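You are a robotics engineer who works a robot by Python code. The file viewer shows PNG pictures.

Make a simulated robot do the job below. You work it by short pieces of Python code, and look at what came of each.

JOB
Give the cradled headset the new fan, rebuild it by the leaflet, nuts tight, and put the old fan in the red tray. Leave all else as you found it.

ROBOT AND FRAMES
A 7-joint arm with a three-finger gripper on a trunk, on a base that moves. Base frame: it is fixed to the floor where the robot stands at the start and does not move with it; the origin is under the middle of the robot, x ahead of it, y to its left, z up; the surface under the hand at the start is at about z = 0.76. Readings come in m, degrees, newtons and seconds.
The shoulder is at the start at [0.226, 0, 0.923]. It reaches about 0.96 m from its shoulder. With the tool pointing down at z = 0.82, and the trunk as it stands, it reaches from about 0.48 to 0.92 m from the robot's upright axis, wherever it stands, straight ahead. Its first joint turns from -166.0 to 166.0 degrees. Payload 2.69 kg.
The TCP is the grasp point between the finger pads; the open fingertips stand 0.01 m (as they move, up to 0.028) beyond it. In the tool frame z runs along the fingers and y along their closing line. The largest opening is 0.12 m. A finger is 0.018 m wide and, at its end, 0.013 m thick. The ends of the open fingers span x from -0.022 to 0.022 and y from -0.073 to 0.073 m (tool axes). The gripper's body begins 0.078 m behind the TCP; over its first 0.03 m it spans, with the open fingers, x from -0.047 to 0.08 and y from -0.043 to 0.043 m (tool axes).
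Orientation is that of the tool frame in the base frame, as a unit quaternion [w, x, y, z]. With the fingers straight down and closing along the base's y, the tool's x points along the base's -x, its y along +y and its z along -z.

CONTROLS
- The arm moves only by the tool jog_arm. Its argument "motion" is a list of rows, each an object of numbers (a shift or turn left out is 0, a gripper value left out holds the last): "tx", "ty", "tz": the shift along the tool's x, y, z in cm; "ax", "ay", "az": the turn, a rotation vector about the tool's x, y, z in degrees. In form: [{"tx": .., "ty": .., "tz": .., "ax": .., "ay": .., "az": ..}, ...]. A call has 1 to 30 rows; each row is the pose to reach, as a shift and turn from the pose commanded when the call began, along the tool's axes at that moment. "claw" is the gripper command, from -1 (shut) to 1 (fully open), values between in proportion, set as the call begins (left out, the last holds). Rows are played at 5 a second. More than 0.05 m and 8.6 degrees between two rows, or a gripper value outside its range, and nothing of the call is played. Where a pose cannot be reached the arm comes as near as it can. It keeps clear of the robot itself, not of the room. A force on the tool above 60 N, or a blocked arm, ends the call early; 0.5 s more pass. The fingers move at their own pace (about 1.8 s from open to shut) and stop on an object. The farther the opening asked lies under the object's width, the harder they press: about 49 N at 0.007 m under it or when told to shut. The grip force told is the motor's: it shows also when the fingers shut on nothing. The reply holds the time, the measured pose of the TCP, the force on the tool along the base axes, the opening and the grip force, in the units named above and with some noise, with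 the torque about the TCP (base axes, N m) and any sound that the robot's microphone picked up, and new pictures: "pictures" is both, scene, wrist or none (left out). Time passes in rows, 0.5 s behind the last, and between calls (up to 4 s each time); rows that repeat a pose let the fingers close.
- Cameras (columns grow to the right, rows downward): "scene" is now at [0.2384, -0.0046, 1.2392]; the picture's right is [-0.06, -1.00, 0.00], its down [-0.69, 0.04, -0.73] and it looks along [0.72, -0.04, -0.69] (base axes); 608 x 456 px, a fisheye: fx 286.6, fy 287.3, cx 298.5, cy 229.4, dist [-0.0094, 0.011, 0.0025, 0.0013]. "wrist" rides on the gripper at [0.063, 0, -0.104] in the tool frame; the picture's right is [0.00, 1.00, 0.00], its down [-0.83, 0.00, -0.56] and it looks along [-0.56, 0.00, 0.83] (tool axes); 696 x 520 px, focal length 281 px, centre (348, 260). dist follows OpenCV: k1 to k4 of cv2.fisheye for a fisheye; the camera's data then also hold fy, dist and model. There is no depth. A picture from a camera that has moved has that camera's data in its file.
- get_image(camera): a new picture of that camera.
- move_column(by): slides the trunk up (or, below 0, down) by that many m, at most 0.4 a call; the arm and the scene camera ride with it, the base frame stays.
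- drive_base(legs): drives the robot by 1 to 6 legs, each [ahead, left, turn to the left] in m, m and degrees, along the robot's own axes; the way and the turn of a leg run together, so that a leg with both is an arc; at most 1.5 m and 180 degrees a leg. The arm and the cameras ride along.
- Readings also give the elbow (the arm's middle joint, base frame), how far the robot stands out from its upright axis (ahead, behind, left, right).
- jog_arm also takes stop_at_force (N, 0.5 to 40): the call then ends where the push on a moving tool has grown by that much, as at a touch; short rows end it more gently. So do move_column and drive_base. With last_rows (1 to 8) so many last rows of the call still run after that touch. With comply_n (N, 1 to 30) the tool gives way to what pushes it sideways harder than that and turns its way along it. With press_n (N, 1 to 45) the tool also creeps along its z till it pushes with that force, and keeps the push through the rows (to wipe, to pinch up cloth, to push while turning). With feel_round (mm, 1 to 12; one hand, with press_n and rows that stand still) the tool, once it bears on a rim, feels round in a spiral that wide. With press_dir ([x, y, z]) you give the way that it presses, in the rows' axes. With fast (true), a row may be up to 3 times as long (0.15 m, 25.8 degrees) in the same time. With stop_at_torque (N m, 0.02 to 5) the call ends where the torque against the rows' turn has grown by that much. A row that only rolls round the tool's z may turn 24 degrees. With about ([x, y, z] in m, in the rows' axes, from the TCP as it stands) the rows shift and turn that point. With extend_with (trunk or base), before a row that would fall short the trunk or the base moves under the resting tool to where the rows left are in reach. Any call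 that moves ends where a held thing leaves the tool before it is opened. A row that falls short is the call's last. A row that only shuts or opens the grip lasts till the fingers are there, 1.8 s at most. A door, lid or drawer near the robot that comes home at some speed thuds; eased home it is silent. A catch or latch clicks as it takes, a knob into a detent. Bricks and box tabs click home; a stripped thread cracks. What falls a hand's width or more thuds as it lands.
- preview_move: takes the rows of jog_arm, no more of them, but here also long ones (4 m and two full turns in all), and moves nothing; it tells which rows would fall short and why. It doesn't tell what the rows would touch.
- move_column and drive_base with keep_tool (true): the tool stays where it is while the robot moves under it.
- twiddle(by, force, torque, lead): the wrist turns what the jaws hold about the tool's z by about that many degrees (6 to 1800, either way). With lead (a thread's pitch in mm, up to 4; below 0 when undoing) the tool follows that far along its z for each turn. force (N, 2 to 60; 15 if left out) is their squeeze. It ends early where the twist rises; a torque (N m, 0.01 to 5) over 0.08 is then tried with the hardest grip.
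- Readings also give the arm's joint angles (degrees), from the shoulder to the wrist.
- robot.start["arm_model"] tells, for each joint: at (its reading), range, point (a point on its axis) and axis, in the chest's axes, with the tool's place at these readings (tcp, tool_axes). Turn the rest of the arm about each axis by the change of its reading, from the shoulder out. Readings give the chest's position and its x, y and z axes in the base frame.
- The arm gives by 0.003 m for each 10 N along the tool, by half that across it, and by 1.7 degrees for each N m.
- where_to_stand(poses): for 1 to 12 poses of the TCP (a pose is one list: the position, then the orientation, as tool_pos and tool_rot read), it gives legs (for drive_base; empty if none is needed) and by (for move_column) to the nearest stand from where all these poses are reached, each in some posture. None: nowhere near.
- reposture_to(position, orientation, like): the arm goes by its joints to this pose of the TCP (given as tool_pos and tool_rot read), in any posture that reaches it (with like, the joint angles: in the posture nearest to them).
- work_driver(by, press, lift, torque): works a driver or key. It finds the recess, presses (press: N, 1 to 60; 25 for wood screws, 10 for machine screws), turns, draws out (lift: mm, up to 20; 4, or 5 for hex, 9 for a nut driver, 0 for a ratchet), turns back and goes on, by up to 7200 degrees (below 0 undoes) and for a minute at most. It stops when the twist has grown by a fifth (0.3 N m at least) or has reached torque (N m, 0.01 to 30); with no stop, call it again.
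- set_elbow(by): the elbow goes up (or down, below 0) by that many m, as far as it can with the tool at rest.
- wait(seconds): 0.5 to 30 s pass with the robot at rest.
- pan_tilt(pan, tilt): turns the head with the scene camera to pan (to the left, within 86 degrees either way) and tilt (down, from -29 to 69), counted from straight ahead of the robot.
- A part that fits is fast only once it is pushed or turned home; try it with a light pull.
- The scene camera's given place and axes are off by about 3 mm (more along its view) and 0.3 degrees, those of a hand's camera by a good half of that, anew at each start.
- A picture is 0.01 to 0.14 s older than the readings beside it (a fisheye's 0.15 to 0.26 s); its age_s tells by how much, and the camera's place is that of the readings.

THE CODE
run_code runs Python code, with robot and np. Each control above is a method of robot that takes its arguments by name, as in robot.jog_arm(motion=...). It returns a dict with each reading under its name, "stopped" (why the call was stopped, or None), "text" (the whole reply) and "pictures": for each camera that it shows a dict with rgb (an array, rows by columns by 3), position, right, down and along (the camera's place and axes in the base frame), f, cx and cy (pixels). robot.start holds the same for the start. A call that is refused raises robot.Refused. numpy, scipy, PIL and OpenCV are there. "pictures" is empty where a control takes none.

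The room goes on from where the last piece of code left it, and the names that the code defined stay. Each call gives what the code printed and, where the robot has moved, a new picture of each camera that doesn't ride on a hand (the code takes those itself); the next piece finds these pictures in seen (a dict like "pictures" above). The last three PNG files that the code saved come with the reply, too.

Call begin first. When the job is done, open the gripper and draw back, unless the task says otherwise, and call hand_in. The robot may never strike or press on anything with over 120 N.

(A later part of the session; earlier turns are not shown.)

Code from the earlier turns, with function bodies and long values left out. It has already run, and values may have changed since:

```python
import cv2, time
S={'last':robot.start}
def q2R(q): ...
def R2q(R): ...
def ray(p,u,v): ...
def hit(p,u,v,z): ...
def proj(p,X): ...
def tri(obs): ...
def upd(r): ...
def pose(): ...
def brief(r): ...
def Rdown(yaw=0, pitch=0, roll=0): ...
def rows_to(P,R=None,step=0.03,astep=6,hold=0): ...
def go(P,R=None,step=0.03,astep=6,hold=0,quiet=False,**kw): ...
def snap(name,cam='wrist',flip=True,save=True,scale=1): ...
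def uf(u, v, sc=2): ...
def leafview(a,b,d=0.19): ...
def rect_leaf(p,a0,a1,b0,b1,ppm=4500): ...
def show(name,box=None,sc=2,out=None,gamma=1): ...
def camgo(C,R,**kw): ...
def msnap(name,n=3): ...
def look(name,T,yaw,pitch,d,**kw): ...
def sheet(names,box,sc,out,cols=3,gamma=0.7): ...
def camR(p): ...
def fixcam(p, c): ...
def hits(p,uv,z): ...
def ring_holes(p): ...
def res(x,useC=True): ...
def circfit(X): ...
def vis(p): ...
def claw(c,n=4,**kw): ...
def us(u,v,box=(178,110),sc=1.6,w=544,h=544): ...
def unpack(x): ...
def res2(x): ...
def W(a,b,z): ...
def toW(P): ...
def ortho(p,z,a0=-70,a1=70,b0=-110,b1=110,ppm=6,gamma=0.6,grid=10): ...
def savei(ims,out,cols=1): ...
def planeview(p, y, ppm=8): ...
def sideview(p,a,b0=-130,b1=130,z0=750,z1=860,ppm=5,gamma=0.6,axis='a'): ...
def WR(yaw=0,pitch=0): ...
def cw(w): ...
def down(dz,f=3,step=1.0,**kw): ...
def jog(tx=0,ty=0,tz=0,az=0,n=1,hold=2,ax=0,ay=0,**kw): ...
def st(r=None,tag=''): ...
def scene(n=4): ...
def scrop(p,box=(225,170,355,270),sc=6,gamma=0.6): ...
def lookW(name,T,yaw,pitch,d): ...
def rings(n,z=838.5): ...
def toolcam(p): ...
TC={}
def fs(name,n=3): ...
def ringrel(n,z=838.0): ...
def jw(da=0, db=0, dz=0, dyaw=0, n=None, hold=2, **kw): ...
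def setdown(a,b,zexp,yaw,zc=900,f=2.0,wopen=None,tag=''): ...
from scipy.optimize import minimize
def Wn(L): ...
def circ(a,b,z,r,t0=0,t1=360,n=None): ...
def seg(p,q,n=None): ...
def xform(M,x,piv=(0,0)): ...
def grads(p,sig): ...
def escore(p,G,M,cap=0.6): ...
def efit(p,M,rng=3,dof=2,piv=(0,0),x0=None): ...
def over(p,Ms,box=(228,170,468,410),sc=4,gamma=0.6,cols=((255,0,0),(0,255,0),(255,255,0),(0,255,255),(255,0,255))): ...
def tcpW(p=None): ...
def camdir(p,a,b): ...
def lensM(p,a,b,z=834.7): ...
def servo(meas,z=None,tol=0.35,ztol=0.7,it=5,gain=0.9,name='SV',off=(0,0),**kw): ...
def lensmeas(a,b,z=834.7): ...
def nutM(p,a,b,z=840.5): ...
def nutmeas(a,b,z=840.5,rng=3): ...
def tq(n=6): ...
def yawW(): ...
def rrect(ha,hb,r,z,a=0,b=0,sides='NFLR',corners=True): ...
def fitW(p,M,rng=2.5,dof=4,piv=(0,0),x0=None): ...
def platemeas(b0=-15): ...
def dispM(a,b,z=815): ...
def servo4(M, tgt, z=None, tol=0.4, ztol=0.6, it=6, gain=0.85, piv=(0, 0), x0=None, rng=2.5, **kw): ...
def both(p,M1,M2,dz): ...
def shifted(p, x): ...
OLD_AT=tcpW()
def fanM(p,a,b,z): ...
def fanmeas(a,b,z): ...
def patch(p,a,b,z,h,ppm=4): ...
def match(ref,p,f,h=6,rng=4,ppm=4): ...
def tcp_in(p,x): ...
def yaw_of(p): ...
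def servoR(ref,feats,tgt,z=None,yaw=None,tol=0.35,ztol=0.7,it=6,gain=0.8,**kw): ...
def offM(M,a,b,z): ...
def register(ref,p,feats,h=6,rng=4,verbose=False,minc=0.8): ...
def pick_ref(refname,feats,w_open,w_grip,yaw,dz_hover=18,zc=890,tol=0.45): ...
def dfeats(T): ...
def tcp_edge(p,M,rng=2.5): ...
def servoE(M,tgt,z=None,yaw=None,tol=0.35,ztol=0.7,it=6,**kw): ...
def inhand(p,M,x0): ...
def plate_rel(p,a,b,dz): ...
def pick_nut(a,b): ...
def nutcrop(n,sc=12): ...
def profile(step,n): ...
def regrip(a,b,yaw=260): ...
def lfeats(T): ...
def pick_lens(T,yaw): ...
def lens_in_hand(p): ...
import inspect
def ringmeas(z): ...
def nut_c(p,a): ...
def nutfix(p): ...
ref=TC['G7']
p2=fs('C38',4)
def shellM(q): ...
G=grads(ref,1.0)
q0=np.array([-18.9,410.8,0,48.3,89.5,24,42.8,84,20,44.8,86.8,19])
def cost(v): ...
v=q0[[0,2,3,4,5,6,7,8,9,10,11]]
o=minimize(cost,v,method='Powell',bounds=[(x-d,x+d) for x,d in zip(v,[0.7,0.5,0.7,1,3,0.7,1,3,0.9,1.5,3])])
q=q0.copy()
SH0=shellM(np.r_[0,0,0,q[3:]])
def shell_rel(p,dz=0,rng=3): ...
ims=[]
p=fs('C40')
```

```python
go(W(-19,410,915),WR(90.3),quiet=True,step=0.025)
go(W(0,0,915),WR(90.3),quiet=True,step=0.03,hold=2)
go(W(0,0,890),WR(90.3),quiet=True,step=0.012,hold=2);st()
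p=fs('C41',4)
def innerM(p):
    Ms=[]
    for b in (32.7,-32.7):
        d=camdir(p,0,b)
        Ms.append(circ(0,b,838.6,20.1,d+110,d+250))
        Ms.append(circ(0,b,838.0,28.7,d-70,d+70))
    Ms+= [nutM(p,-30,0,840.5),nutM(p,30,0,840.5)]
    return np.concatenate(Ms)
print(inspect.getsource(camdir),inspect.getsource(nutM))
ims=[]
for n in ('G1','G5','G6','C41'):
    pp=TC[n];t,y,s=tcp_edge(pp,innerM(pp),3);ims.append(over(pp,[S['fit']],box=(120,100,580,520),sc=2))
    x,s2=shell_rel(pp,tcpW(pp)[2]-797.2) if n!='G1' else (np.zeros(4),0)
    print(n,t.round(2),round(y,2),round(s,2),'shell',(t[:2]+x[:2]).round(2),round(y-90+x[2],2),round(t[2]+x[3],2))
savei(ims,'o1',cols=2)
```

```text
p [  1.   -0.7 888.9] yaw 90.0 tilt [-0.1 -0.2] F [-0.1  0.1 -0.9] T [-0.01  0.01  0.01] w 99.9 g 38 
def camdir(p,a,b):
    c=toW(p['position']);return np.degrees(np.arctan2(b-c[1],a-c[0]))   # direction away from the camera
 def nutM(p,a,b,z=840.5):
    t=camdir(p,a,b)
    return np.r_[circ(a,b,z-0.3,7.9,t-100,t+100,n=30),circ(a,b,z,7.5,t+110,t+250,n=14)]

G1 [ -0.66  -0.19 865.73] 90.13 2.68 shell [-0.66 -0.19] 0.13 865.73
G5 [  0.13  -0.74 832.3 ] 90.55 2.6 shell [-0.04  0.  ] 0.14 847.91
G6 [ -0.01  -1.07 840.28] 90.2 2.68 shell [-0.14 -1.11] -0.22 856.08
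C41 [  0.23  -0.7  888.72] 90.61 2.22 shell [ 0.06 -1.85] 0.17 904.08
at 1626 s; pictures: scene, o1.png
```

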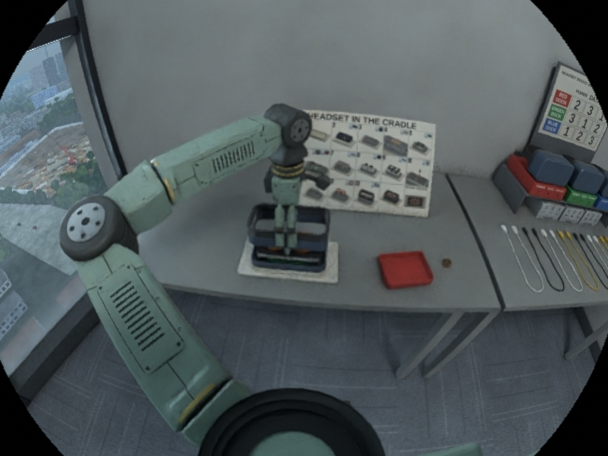

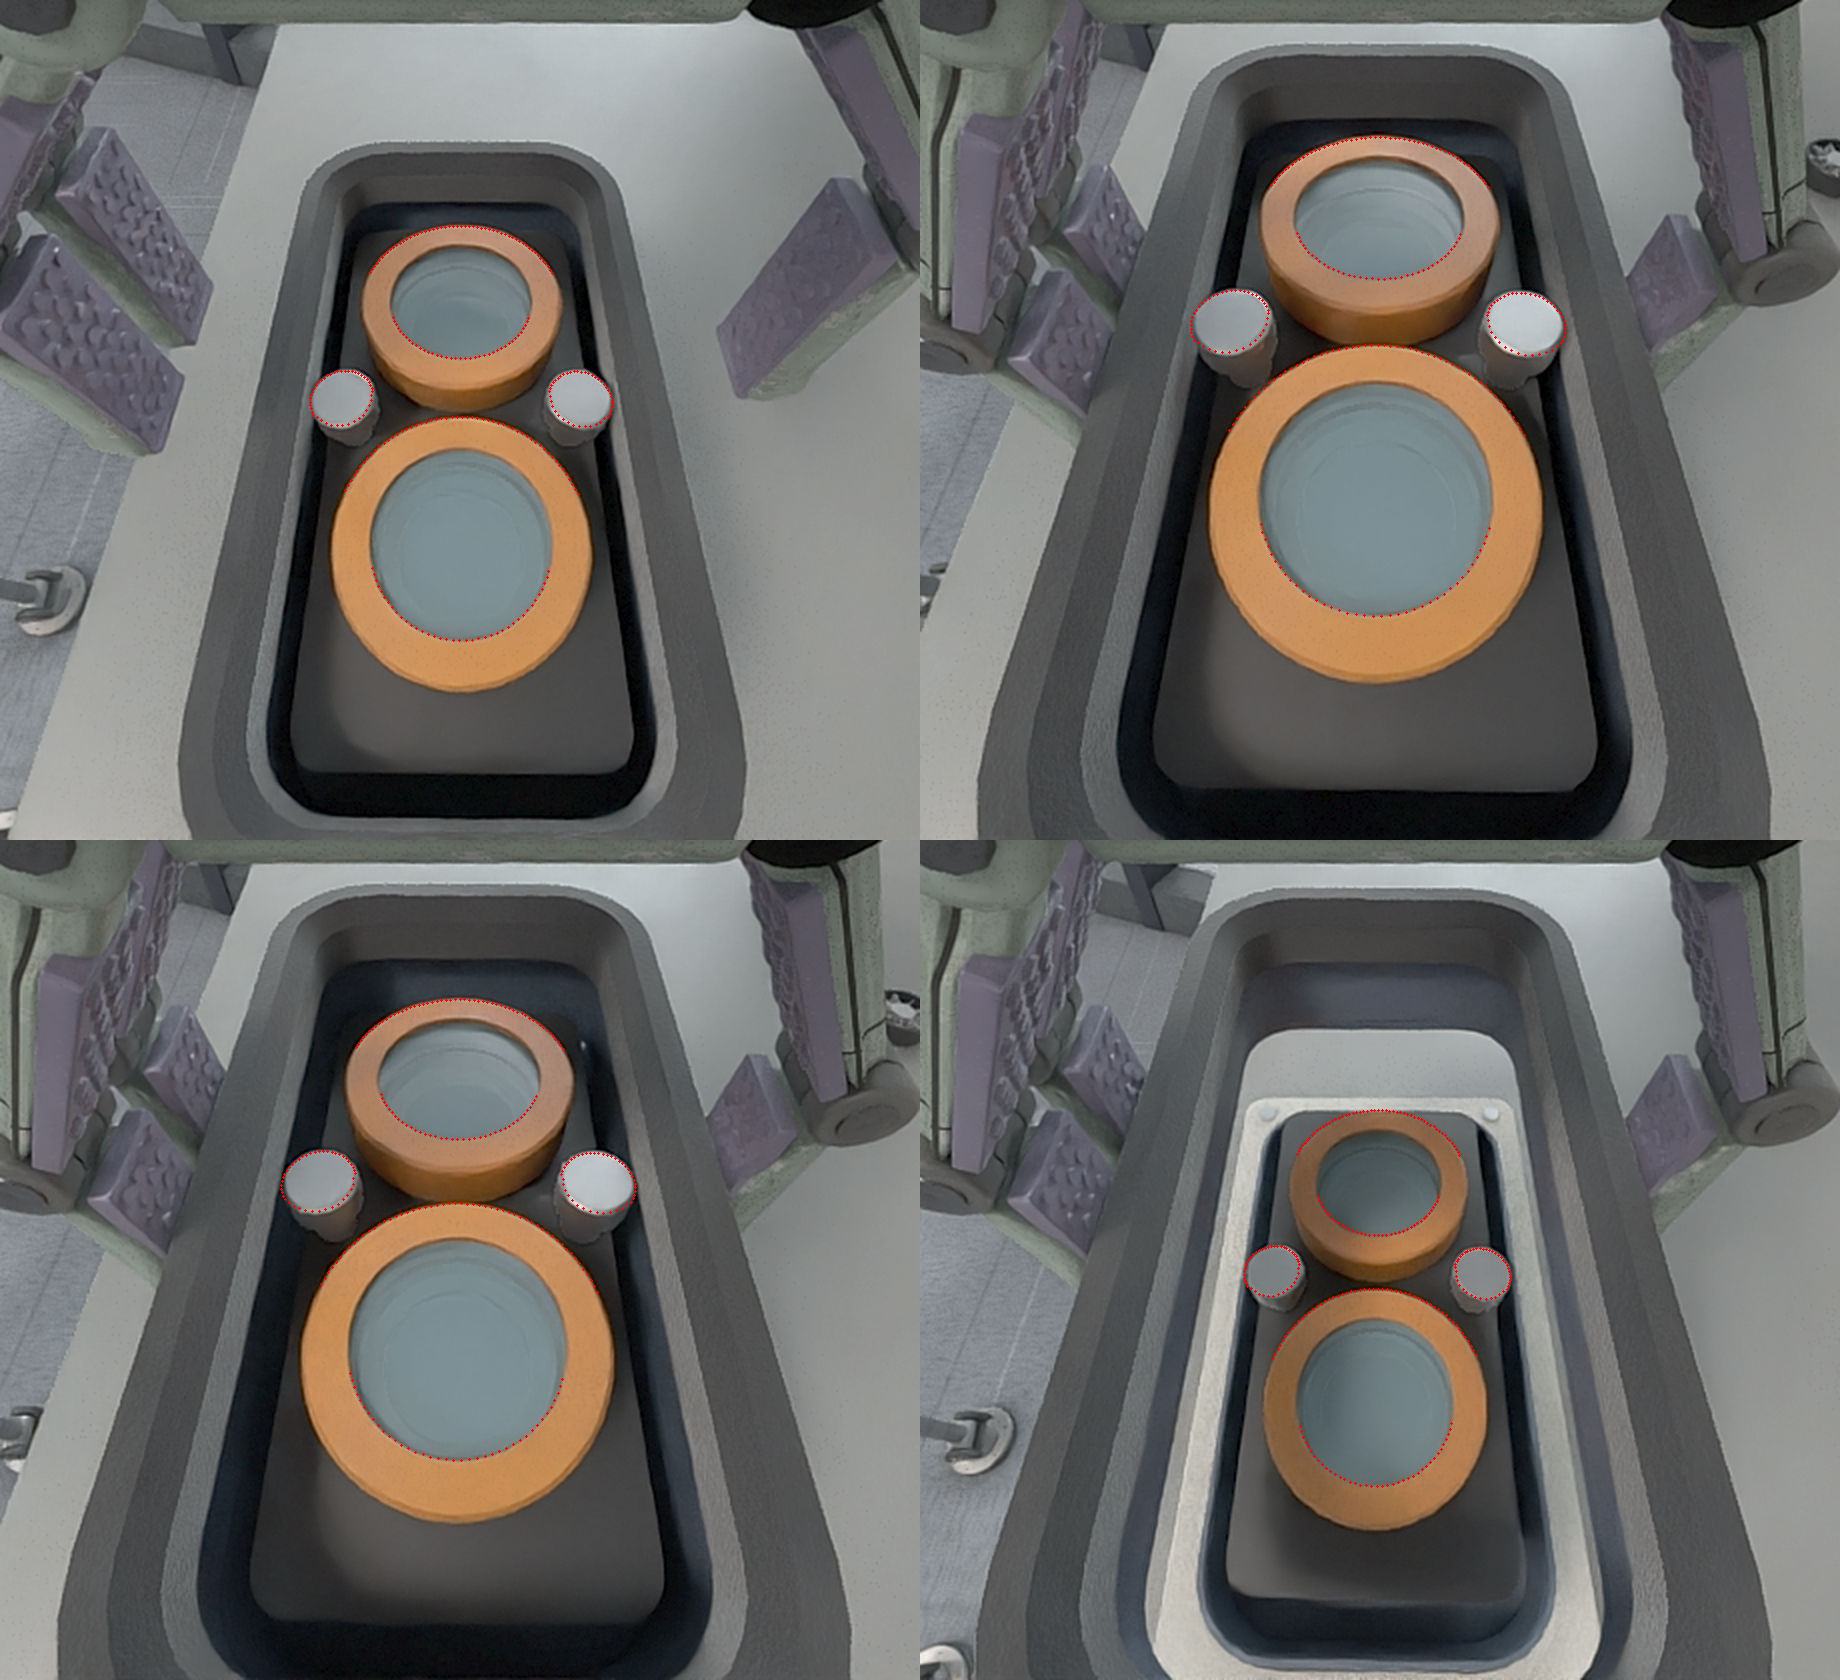

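```python
jw(0,0.9,-38,n=8,stop_at_force=3);st()
M=innerM(TC['G6'])
p=servoE(M,(0.1,0.2),841.5,90.5,it=6,tol=0.4,ztol=1.2,stop_at_force=3)
r=down(12,3,0.5);st()
p=fs('C42');print(tcp_edge(p,M,3),shell_rel(p,tcpW(p)[2]-797.2))
sheet(['G5','C42'],(120,100,580,520),2,'o1',cols=2)
```

```text
p [ -0.2  -0.2 850.4] yaw 90.0 tilt [-0.1 -0.1] F [ 0.3  0.3 -0.8] T [ 0.    0.04 -0.02] w 99.9 g 37 
  rel [0.57 0.55] z 850.9 dyaw -0.16 s 2.53 F [-0.1  0.  -0.8]
  rel [0.48 0.6 ] z 842.9 dyaw -0.11 s 2.60 F [ 0.3  0.1 -0.9]
  rel [-0.57  0.46] z 841.6 dyaw -0.13 s 2.66 F [-0.1 -0.4 -0.8]
  rel [ 0.56 -0.34] z 842.5 dyaw -0.20 s 2.60 F [-0.5  0.2 -0.7]
  rel [ 0.55 -0.36] z 842.2 dyaw -0.22 s 2.61 F [ 0.1 -0.2 -0.8]
  rel [ 0.57 -0.35] z 842.2 dyaw -0.21 s 2.59 F [ 0.  -0.  -0.4]
 p [ -0.8   1.1 832.4] yaw 90.0 tilt [0.2 0. ] F [-1.  -0.7  0.1] T [-0.04  0.   -0.03] w 99.9 g 38 heard: snap stopped in row 21: the force on the tool changed by as much as was asked; the commanded pose now lies on the row's line, as far along as the tool got
(array([  0.4409,   0.813 , 832.8807]), np.float64(90.66962519940449), np.float64(2.57809626844255)) (array([-0.1054, -0.961 , -0.3771, 15.2589]), np.float64(1.6905373634722605))
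at 1640 s; pictures: scene, o1.png
```

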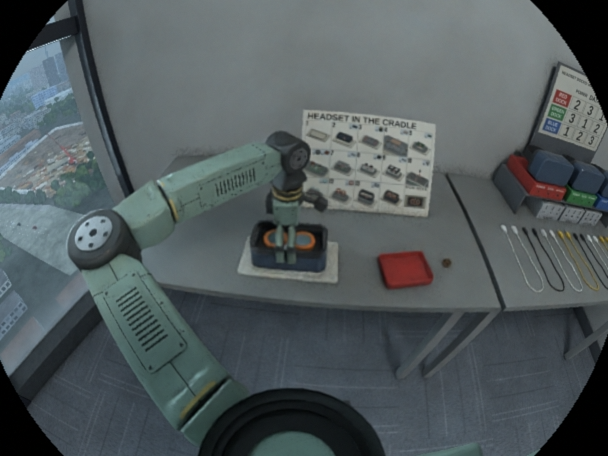

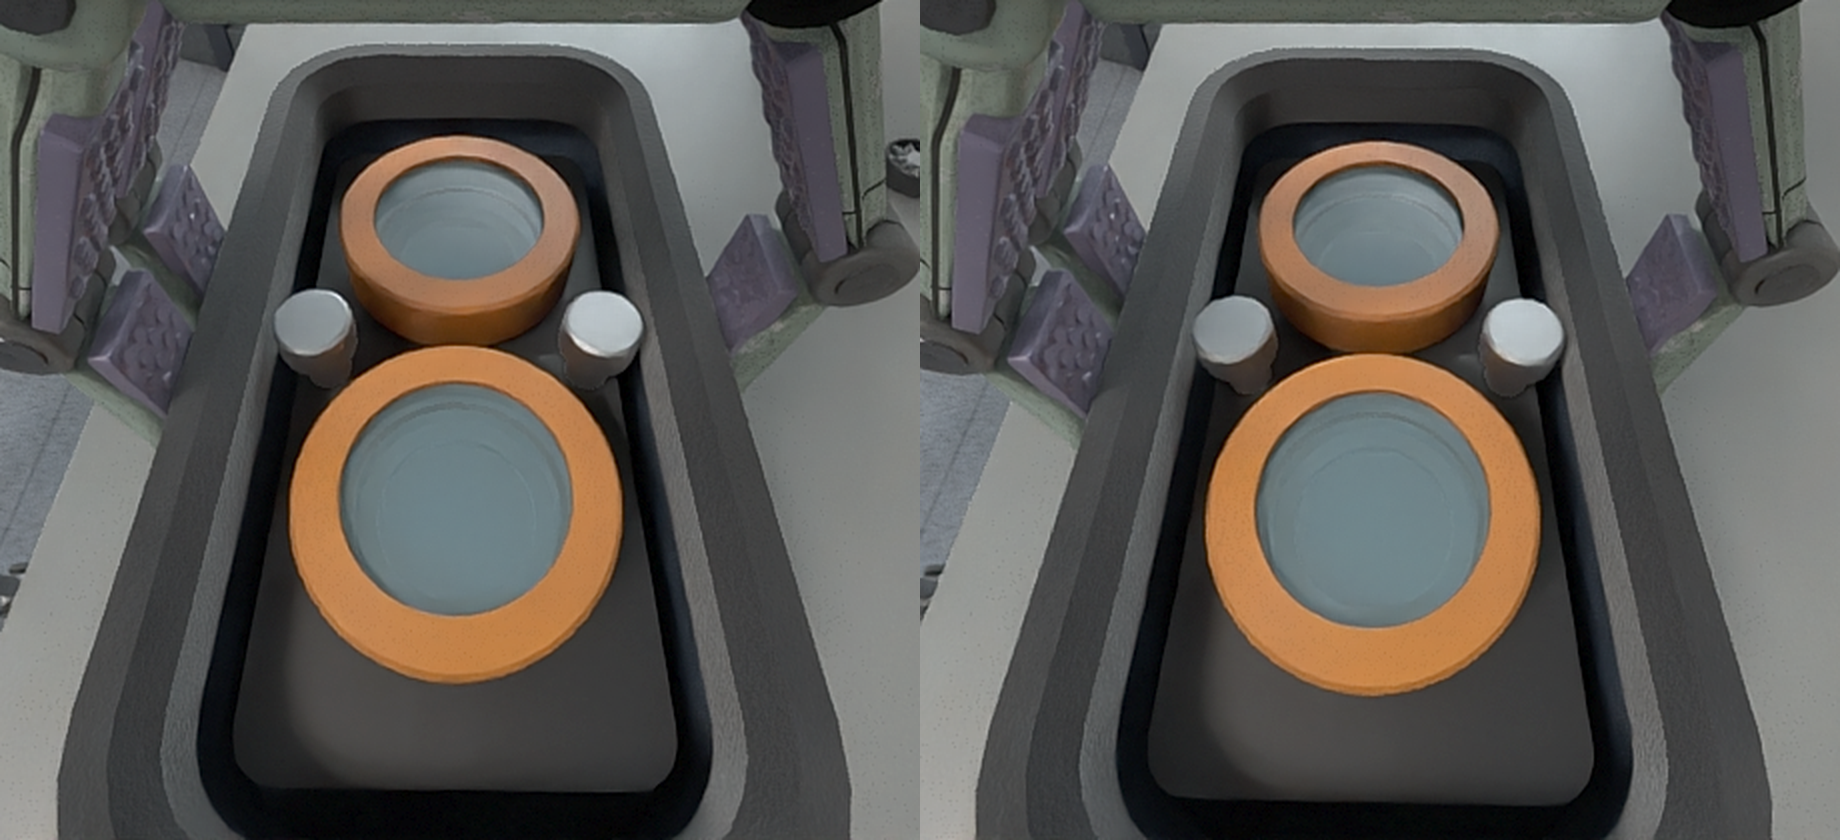

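```python
r=down(5,8,0.4);st()
p=fs('C43');print(tcp_edge(p,M,3))
for i in range(5):
    jog(tz=-0.5,hold=3);st()
    if S['last']['mean force'][2]<-2.6: break
p=fs('C44');print(tcp_edge(p,M,3))
for i in range(5):
    jog(tz=0.5,hold=3);st()
    if S['last']['mean force'][2]>-0.3: break
claw(1,6);st()
p=fs('C45');print(tcp_edge(p,M,3))
```

```text
p [ -0.8   1.  832.4] yaw 90.0 tilt [0.2 0. ] F [-0.7 -0.1  0.6] T [-0.03 -0.01  0.01] w 99.9 g 37 stopped in row 13: the force on the tool changed by as much as was asked; the commanded pose now lies on the row's line, as far along as the tool got
(array([  0.4418,   0.8185, 832.8476]), np.float64(90.67884858153236), np.float64(2.567469472904145))
 p [ -0.3  -0.9 834. ] yaw 90.0 tilt [0.2 0.1] F [-0.4  1.1  0.2] T [ 0.03  0.   -0.02] w 99.9 g 38 
 p [ -0.3  -1.  834. ] yaw 90.0 tilt [0.2 0.1] F [-0.4  0.8 -2.7] T [-0.   -0.03  0.03] w 99.9 g 37 
(array([  0.4323,   0.8001, 832.8922]), np.float64(90.66669362575877), np.float64(2.563292111810476))
 p [ -0.3  -1.  834. ] yaw 90.0 tilt [0.2 0. ] F [-0.6  0.3 -1.4] T [ 0.03 -0.    0.  ] w 99.9 g 37 
 p [ -0.3  -1.  834. ] yaw 90.0 tilt [0.2 0. ] F [-0.4 -0.1 -0.1] T [ 0.01  0.02 -0.02] w 99.9 g 37 
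 p [ -0.3  -1.  833.9] yaw 90.6 tilt [0.2 0. ] F [-0.1 -0.  -0.1] T [-0.04  0.    0.  ] w 119.9 g 0 
(array([  0.5578,   0.8604, 832.8203]), np.float64(90.92848980740511), np.float64(2.589359176369778))
at 1650 s; pictures: scene
```

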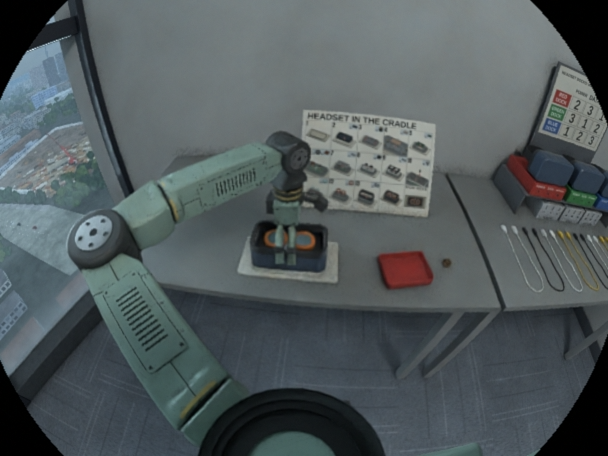

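```python
jw(0,0,45,n=6,stop_at_force=4);st()
go(W(0,0,925),WR(90),quiet=True)
go(W(-70,0,925),WR(20,10),quiet=True)
go(W(-110,0,860),WR(0,30),quiet=True,hold=2);st()
p=fs('S3',5)
savei([sideview(TC['S1'],-50,-110,110,755,860,ppm=7),sideview(p,-50,-110,110,755,860,ppm=7)],'o1')
go(W(-70,0,925),WR(20,10),quiet=True)
go(W(0,-130,925),WR(90,10),quiet=True)
go(W(0,-150,870),WR(90,22),quiet=True,hold=2);st()
p=fs('S4',5)
savei([sideview(TC['S2'],-91,-70,70,755,860,ppm=7,axis='b'),sideview(p,-91,-70,70,755,860,ppm=7,axis='b')],'o2',cols=2)
```

```text
p [  0.9   0.7 879.5] yaw 90.6 tilt [0.2 0. ] F [0.2 0.3 0. ] T [-0.01 -0.01  0.  ] w 119.9 g 0 
 p [-111.1    0.9  861.6] yaw -0.0 tilt [28.9  0. ] F [ 0.1  0.2 -0.4] T [ 0.02  0.01 -0.02] w 119.9 g 0 
 p [   0.1 -151.1  868.9] yaw 89.9 tilt [ 0.3 21.4] F [ 0.3  0.2 -1.2] T [-0.01  0.04 -0.01] w 119.9 g 0
at 1664 s; pictures: scene, o1.png, o2.png
```

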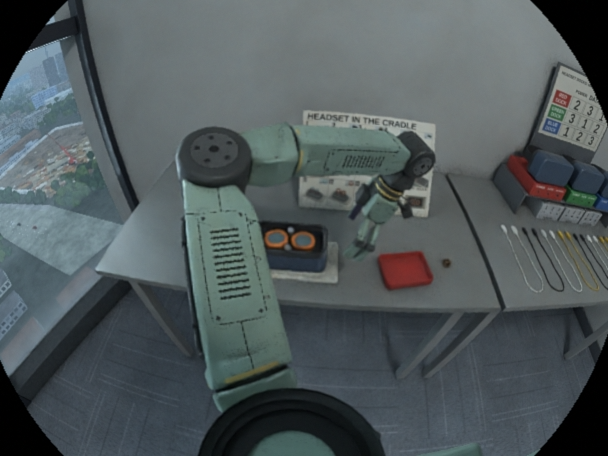

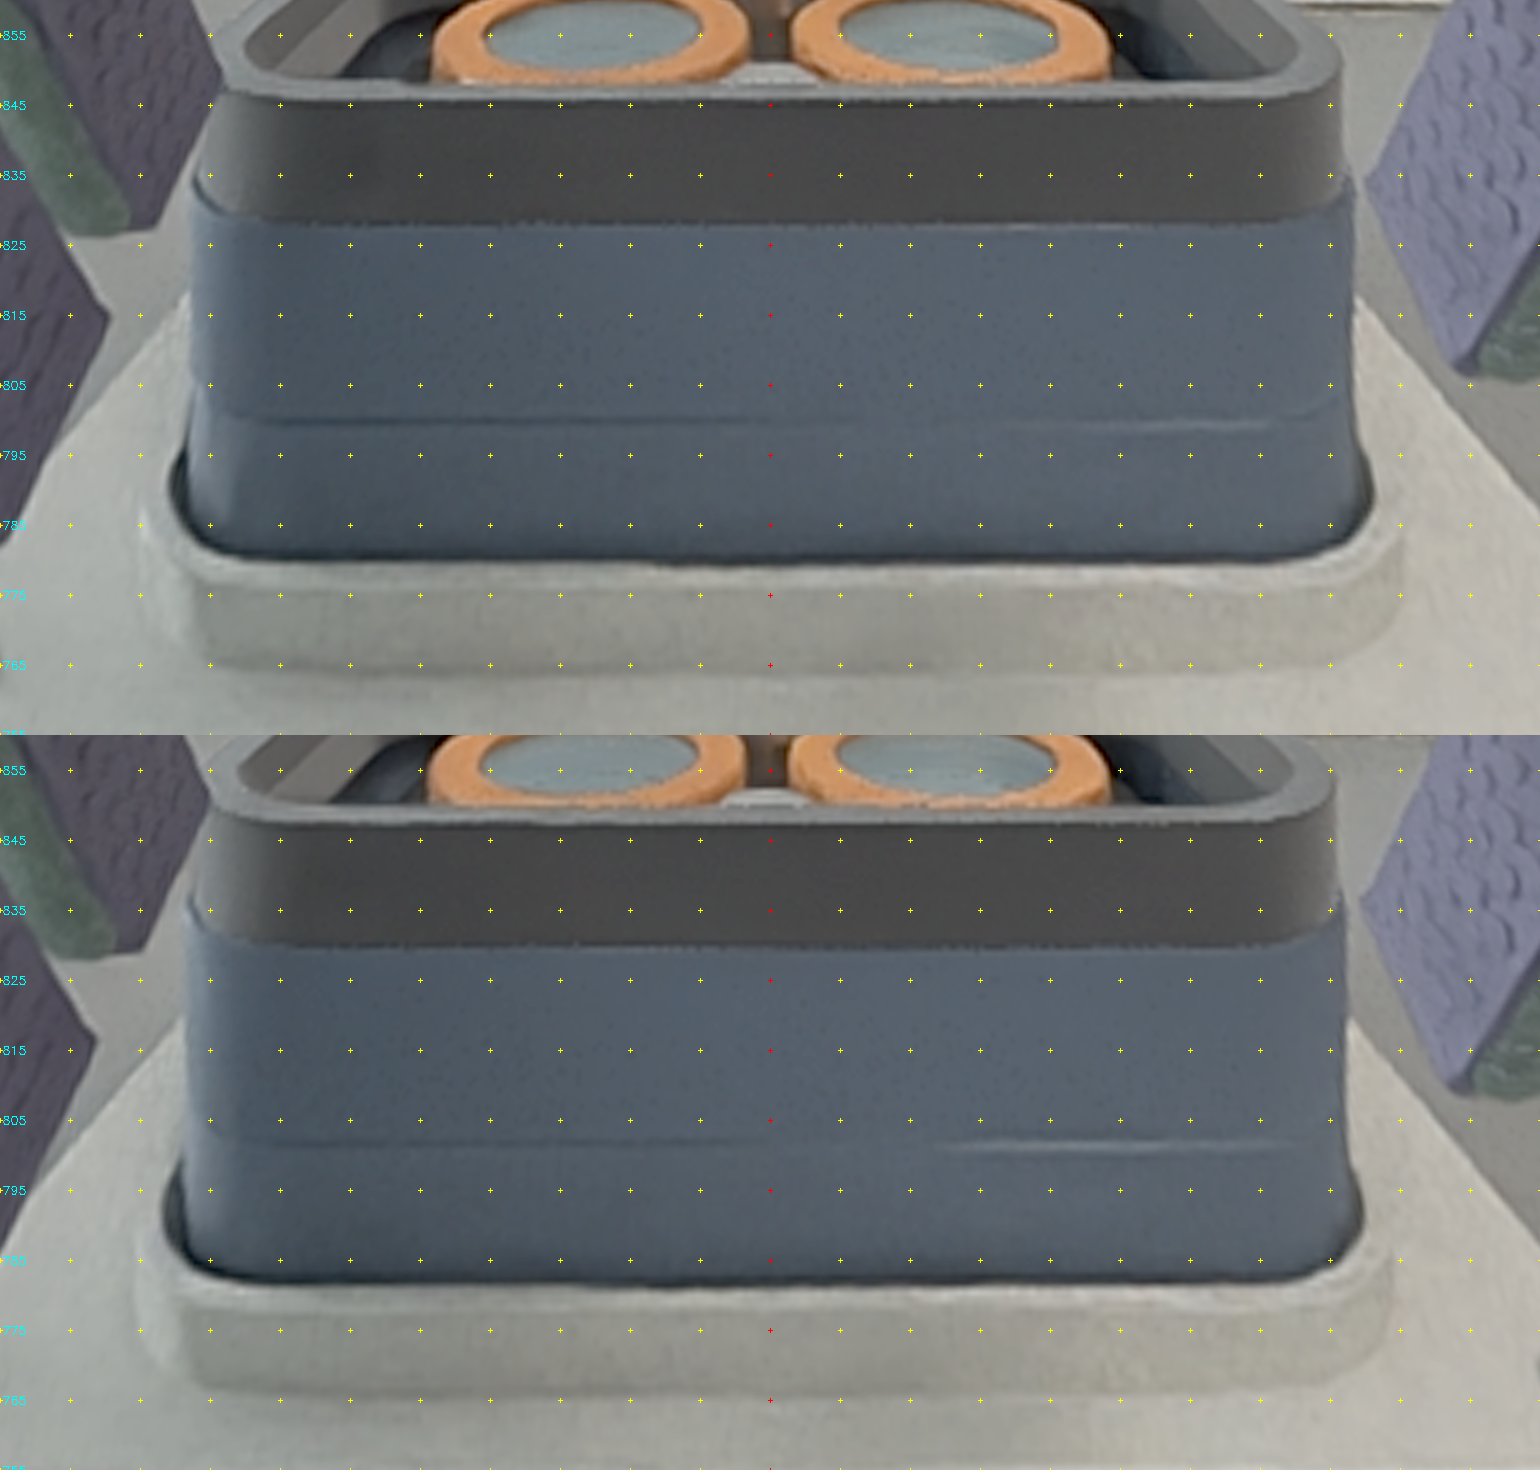

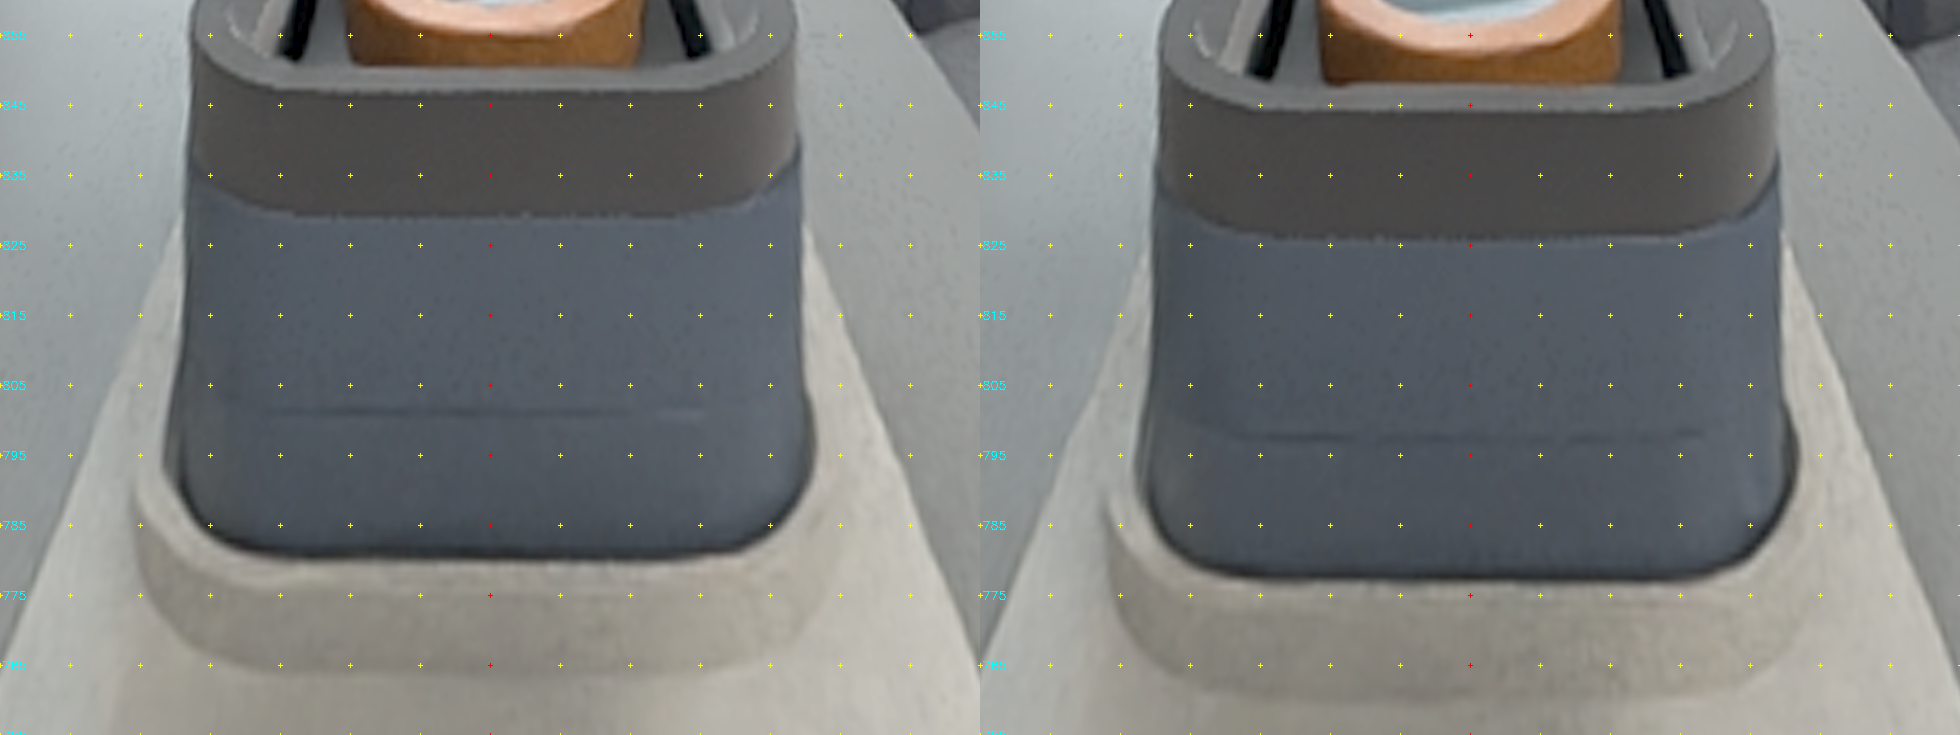

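```python
go(W(0,-200,920),WR(90,8),quiet=True)
go(W(-8,-300,900),WR(90),quiet=True,claw=cw(38),hold=2)
p=fs('T2',3)
savei([ortho(p,765,-90,80,-400,-200,ppm=5)],'o1')
a,b,z=OLD_AT
go(W(a,b,880),WR(90),quiet=True)
go(W(a,b,z+20),WR(90),quiet=True,step=0.015,hold=2);st()
p=fs('C46',3); print(fanmeas(a,b,772)(p),fanmeas(a,b,772)(TC['Z4']))
sheet(['Z4','C46'],(228,170,468,410),3.5,'o2',cols=2)
```

```text
p [  21.9 -437.7  814.4] yaw 89.9 tilt [-0.1 -0.1] F [ 0.6 -0.3  0.1] T [0.   0.03 0.01] w 37.5 g 0 
[-1.6665  1.7555] [-0.6087 -0.2357]
at 1671 s; pictures: scene, o1.png, o2.png
```

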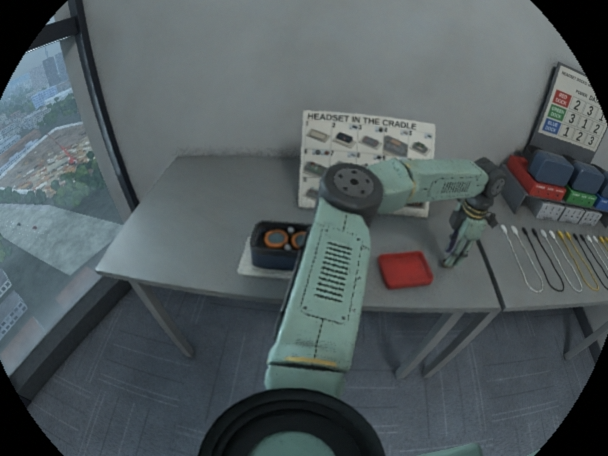

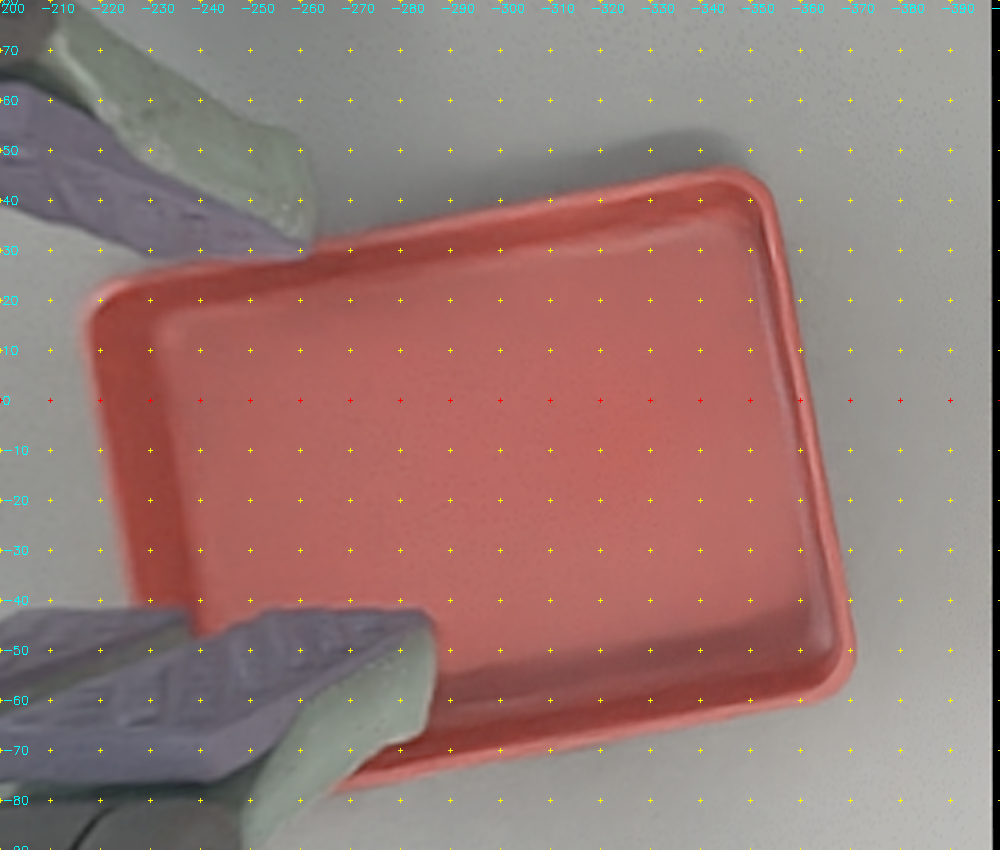

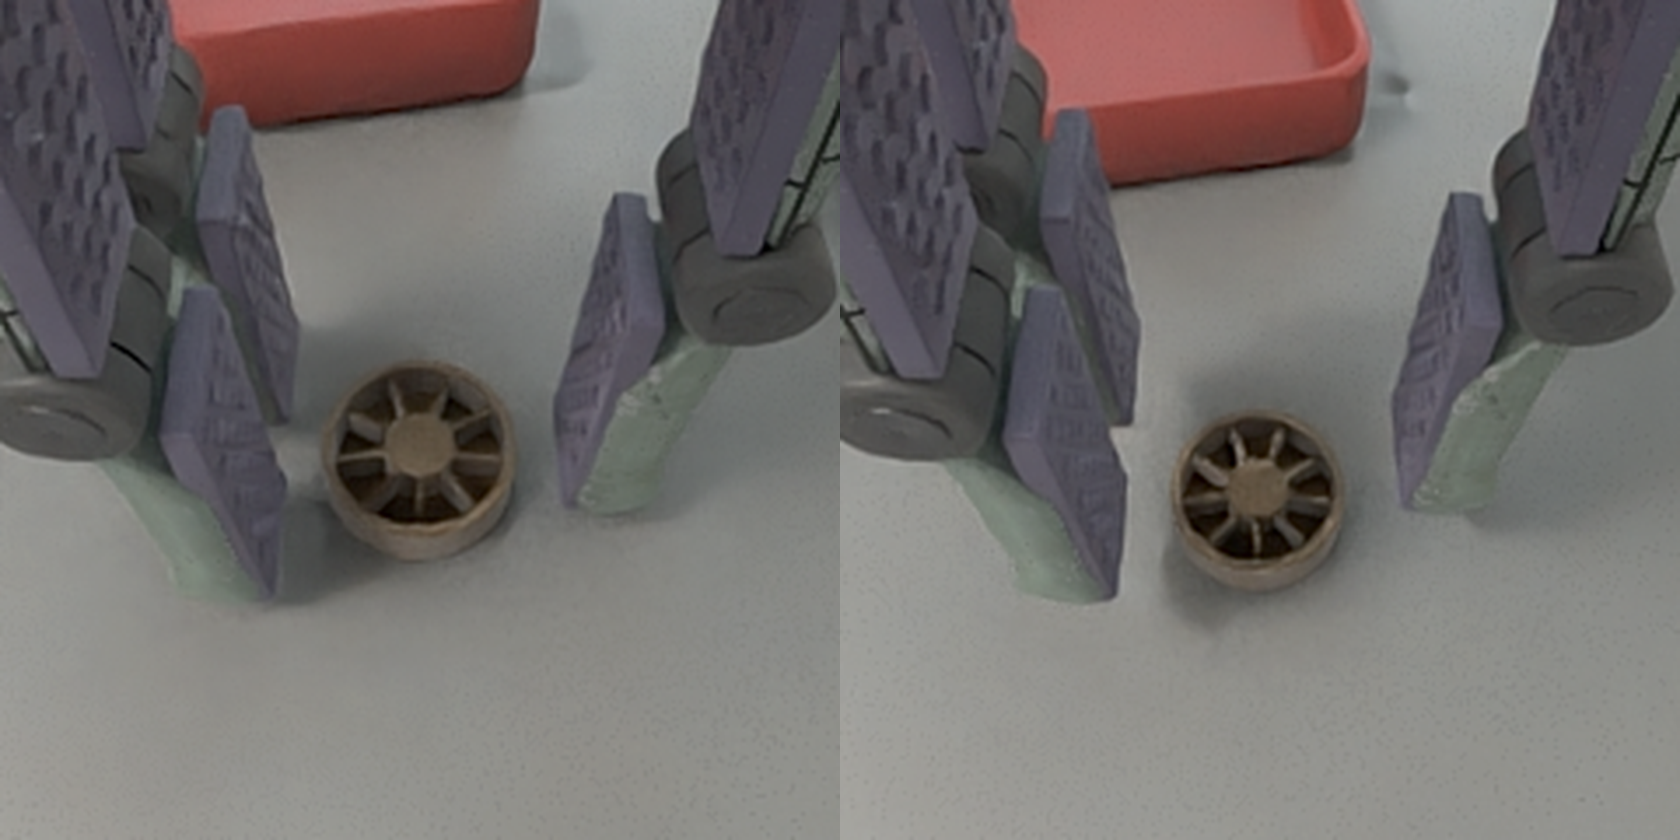

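```python
a,b,z=OLD_AT
servo(fanmeas(a,b,772),None,tol=0.8,it=2,off=(-0.6,-0.2))
jw(0,0,793.3-tcpW()[2],stop_at_force=3)
servo(fanmeas(a,b,772),793.3,tol=0.6,ztol=1.0,it=4,stop_at_force=3,gain=0.7,off=(-0.6,-0.2))
claw(cw(24.5),6);st()
jw(0,0,15);st()
fs('C47')
go(W(a,b,850),WR(90),quiet=True,step=0.02)
go(W(-16,-300,850),WR(100),quiet=True,step=0.02,hold=1)
go(W(-16,-300,815),WR(100),quiet=True,step=0.012,hold=2,stop_at_force=3);st()
fs('C48')
r=down(26,2,0.9);st()
fs('C49')
sheet(['C47','C48','C49'],(178,120,518,460),1.9,'o1',cols=3)
```

```text
rel [-0.95  2.23] z 814.4 F [ 0.1 -0.2 -0.1]
  rel [0.72 0.59] z 814.6 F [ 0.1 -0.1 -0.4]
  rel [ 0.69 -1.29] z 791.5 F [-0.4  0.   0.1]
  rel [-0.31  0.44] z 793.7 F [0.2 0.2 0.2]
 p [  20.7 -436.1  793.7] yaw 89.9 tilt [ 0.  -0.2] F [ 0.1 -0.1  0.1] T [-0.01 -0.   -0.01] w 27.1 g 9 
 p [  21.5 -436.2  810.4] yaw 89.9 tilt [ 0.  -0.2] F [ 0.1  0.1 -0.2] T [0.01 0.   0.  ] w 27.1 g 9 
 p [ -18.1 -301.   815.7] yaw 100.2 tilt [-0.   0.2] F [ 0.3 -0.1  0. ] T [ 0.01  0.03 -0.01] w 27.1 g 9 
 p [ -18.8 -302.6  798.5] yaw 100.2 tilt [-0.   0.2] F [0.9 0.3 0.3] T [-0.01  0.02 -0.01] w 27.1 g 9 stopped in row 22: the force on the tool changed by as much as was asked; the commanded pose now lies on the row's line, as far along as the tool got
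at 1689 s; pictures: scene, o1.png
```

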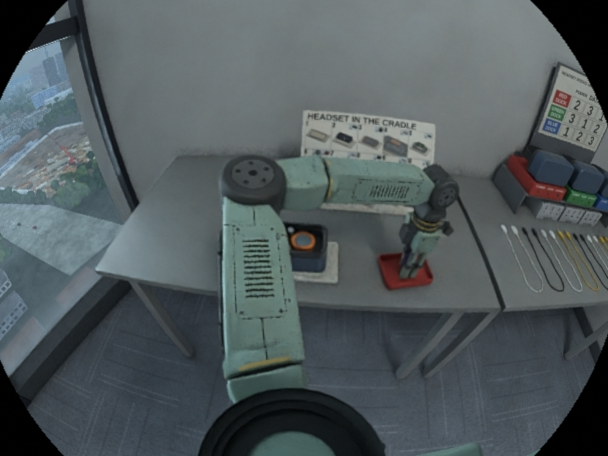

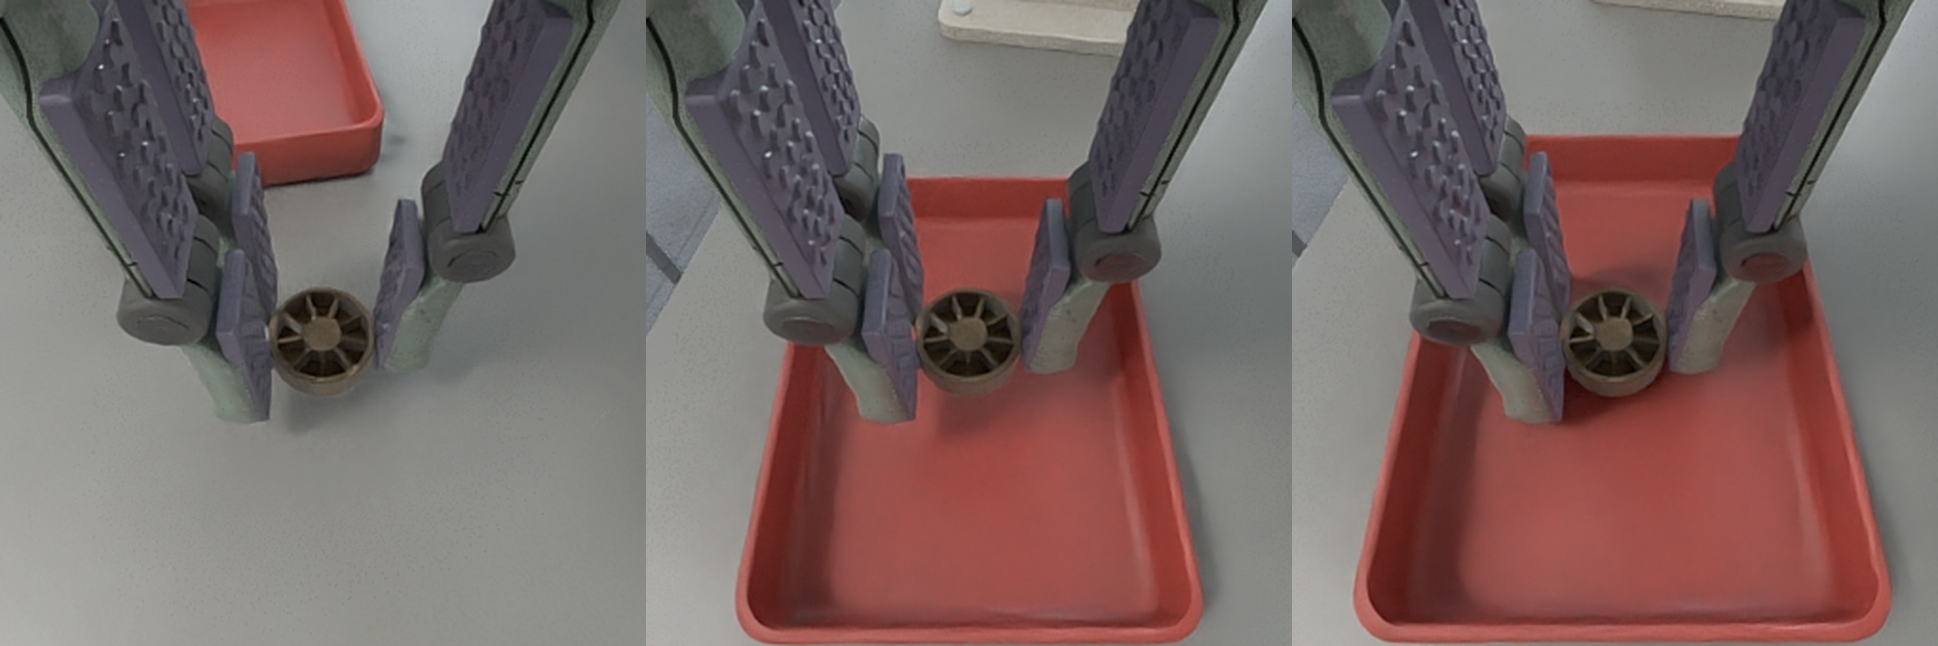

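```python
claw(cw(38),6);st()
jw(0,0,40,n=5,stop_at_force=3);st()
go(W(-16,-300,900),WR(100),quiet=True)
claw(1,6)
fs('T3',3)
go(W(-10,-150,940),WR(90),quiet=True)
go(W(0,0,930),WR(90),quiet=True,hold=2)
fs('T4',3)
print(robot.start['tool_pos'],robot.start['tool_rot'],toW(robot.start['tool_pos']))
go(W(-120,60,1000),WR(45),quiet=True)
go(W(-150,120,1030),WR(0),quiet=True,hold=2);st()
fs('T5',3)
sheet(['T3','T4','T5'],(0,0,696,520),1.3,'o1',cols=2)
s0=robot.start['pictures']['scene']['rgb'] if 'pictures' in robot.start else None
r=robot.get_image(camera='scene');s1=r['pictures']['scene']['rgb']
savei([cv2.resize(s0,None,fx=1.6,fy=1.6,interpolation=cv2.INTER_CUBIC),cv2.resize(s1,None,fx=1.6,fy=1.6,interpolation=cv2.INTER_CUBIC)],'o2',cols=2)
print(r['pictures']['scene']['position'],robot.start['pictures']['scene']['position'])
```

```text
p [ -18.8 -302.6  798.5] yaw 100.2 tilt [-0.   0.2] F [-0.  -0.2  0.1] T [ 0.01  0.02 -0.03] w 38.2 g 1 
 p [ -17.5 -301.2  838.3] yaw 100.2 tilt [-0.   0.2] F [0.6 0.2 0.5] T [ 0.   -0.01  0.01] w 38.2 g 0 
[0.5353, -0.2066, 0.9312] [0.0, 0.0, 1.0, 0.0] [-149.9721 -221.73    931.2   ]
 p [-148.2  118.3 1029.4] yaw 0.3 tilt [ 0.1 -0.1] F [-0.2  0.1  0.2] T [0.   0.   0.02] w 119.6 g 0 
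[ 0.2384 -0.0046  1.3204] [ 0.2384 -0.0046  1.2392]
at 1705 s; pictures: scene, o1.png, o2.png
```

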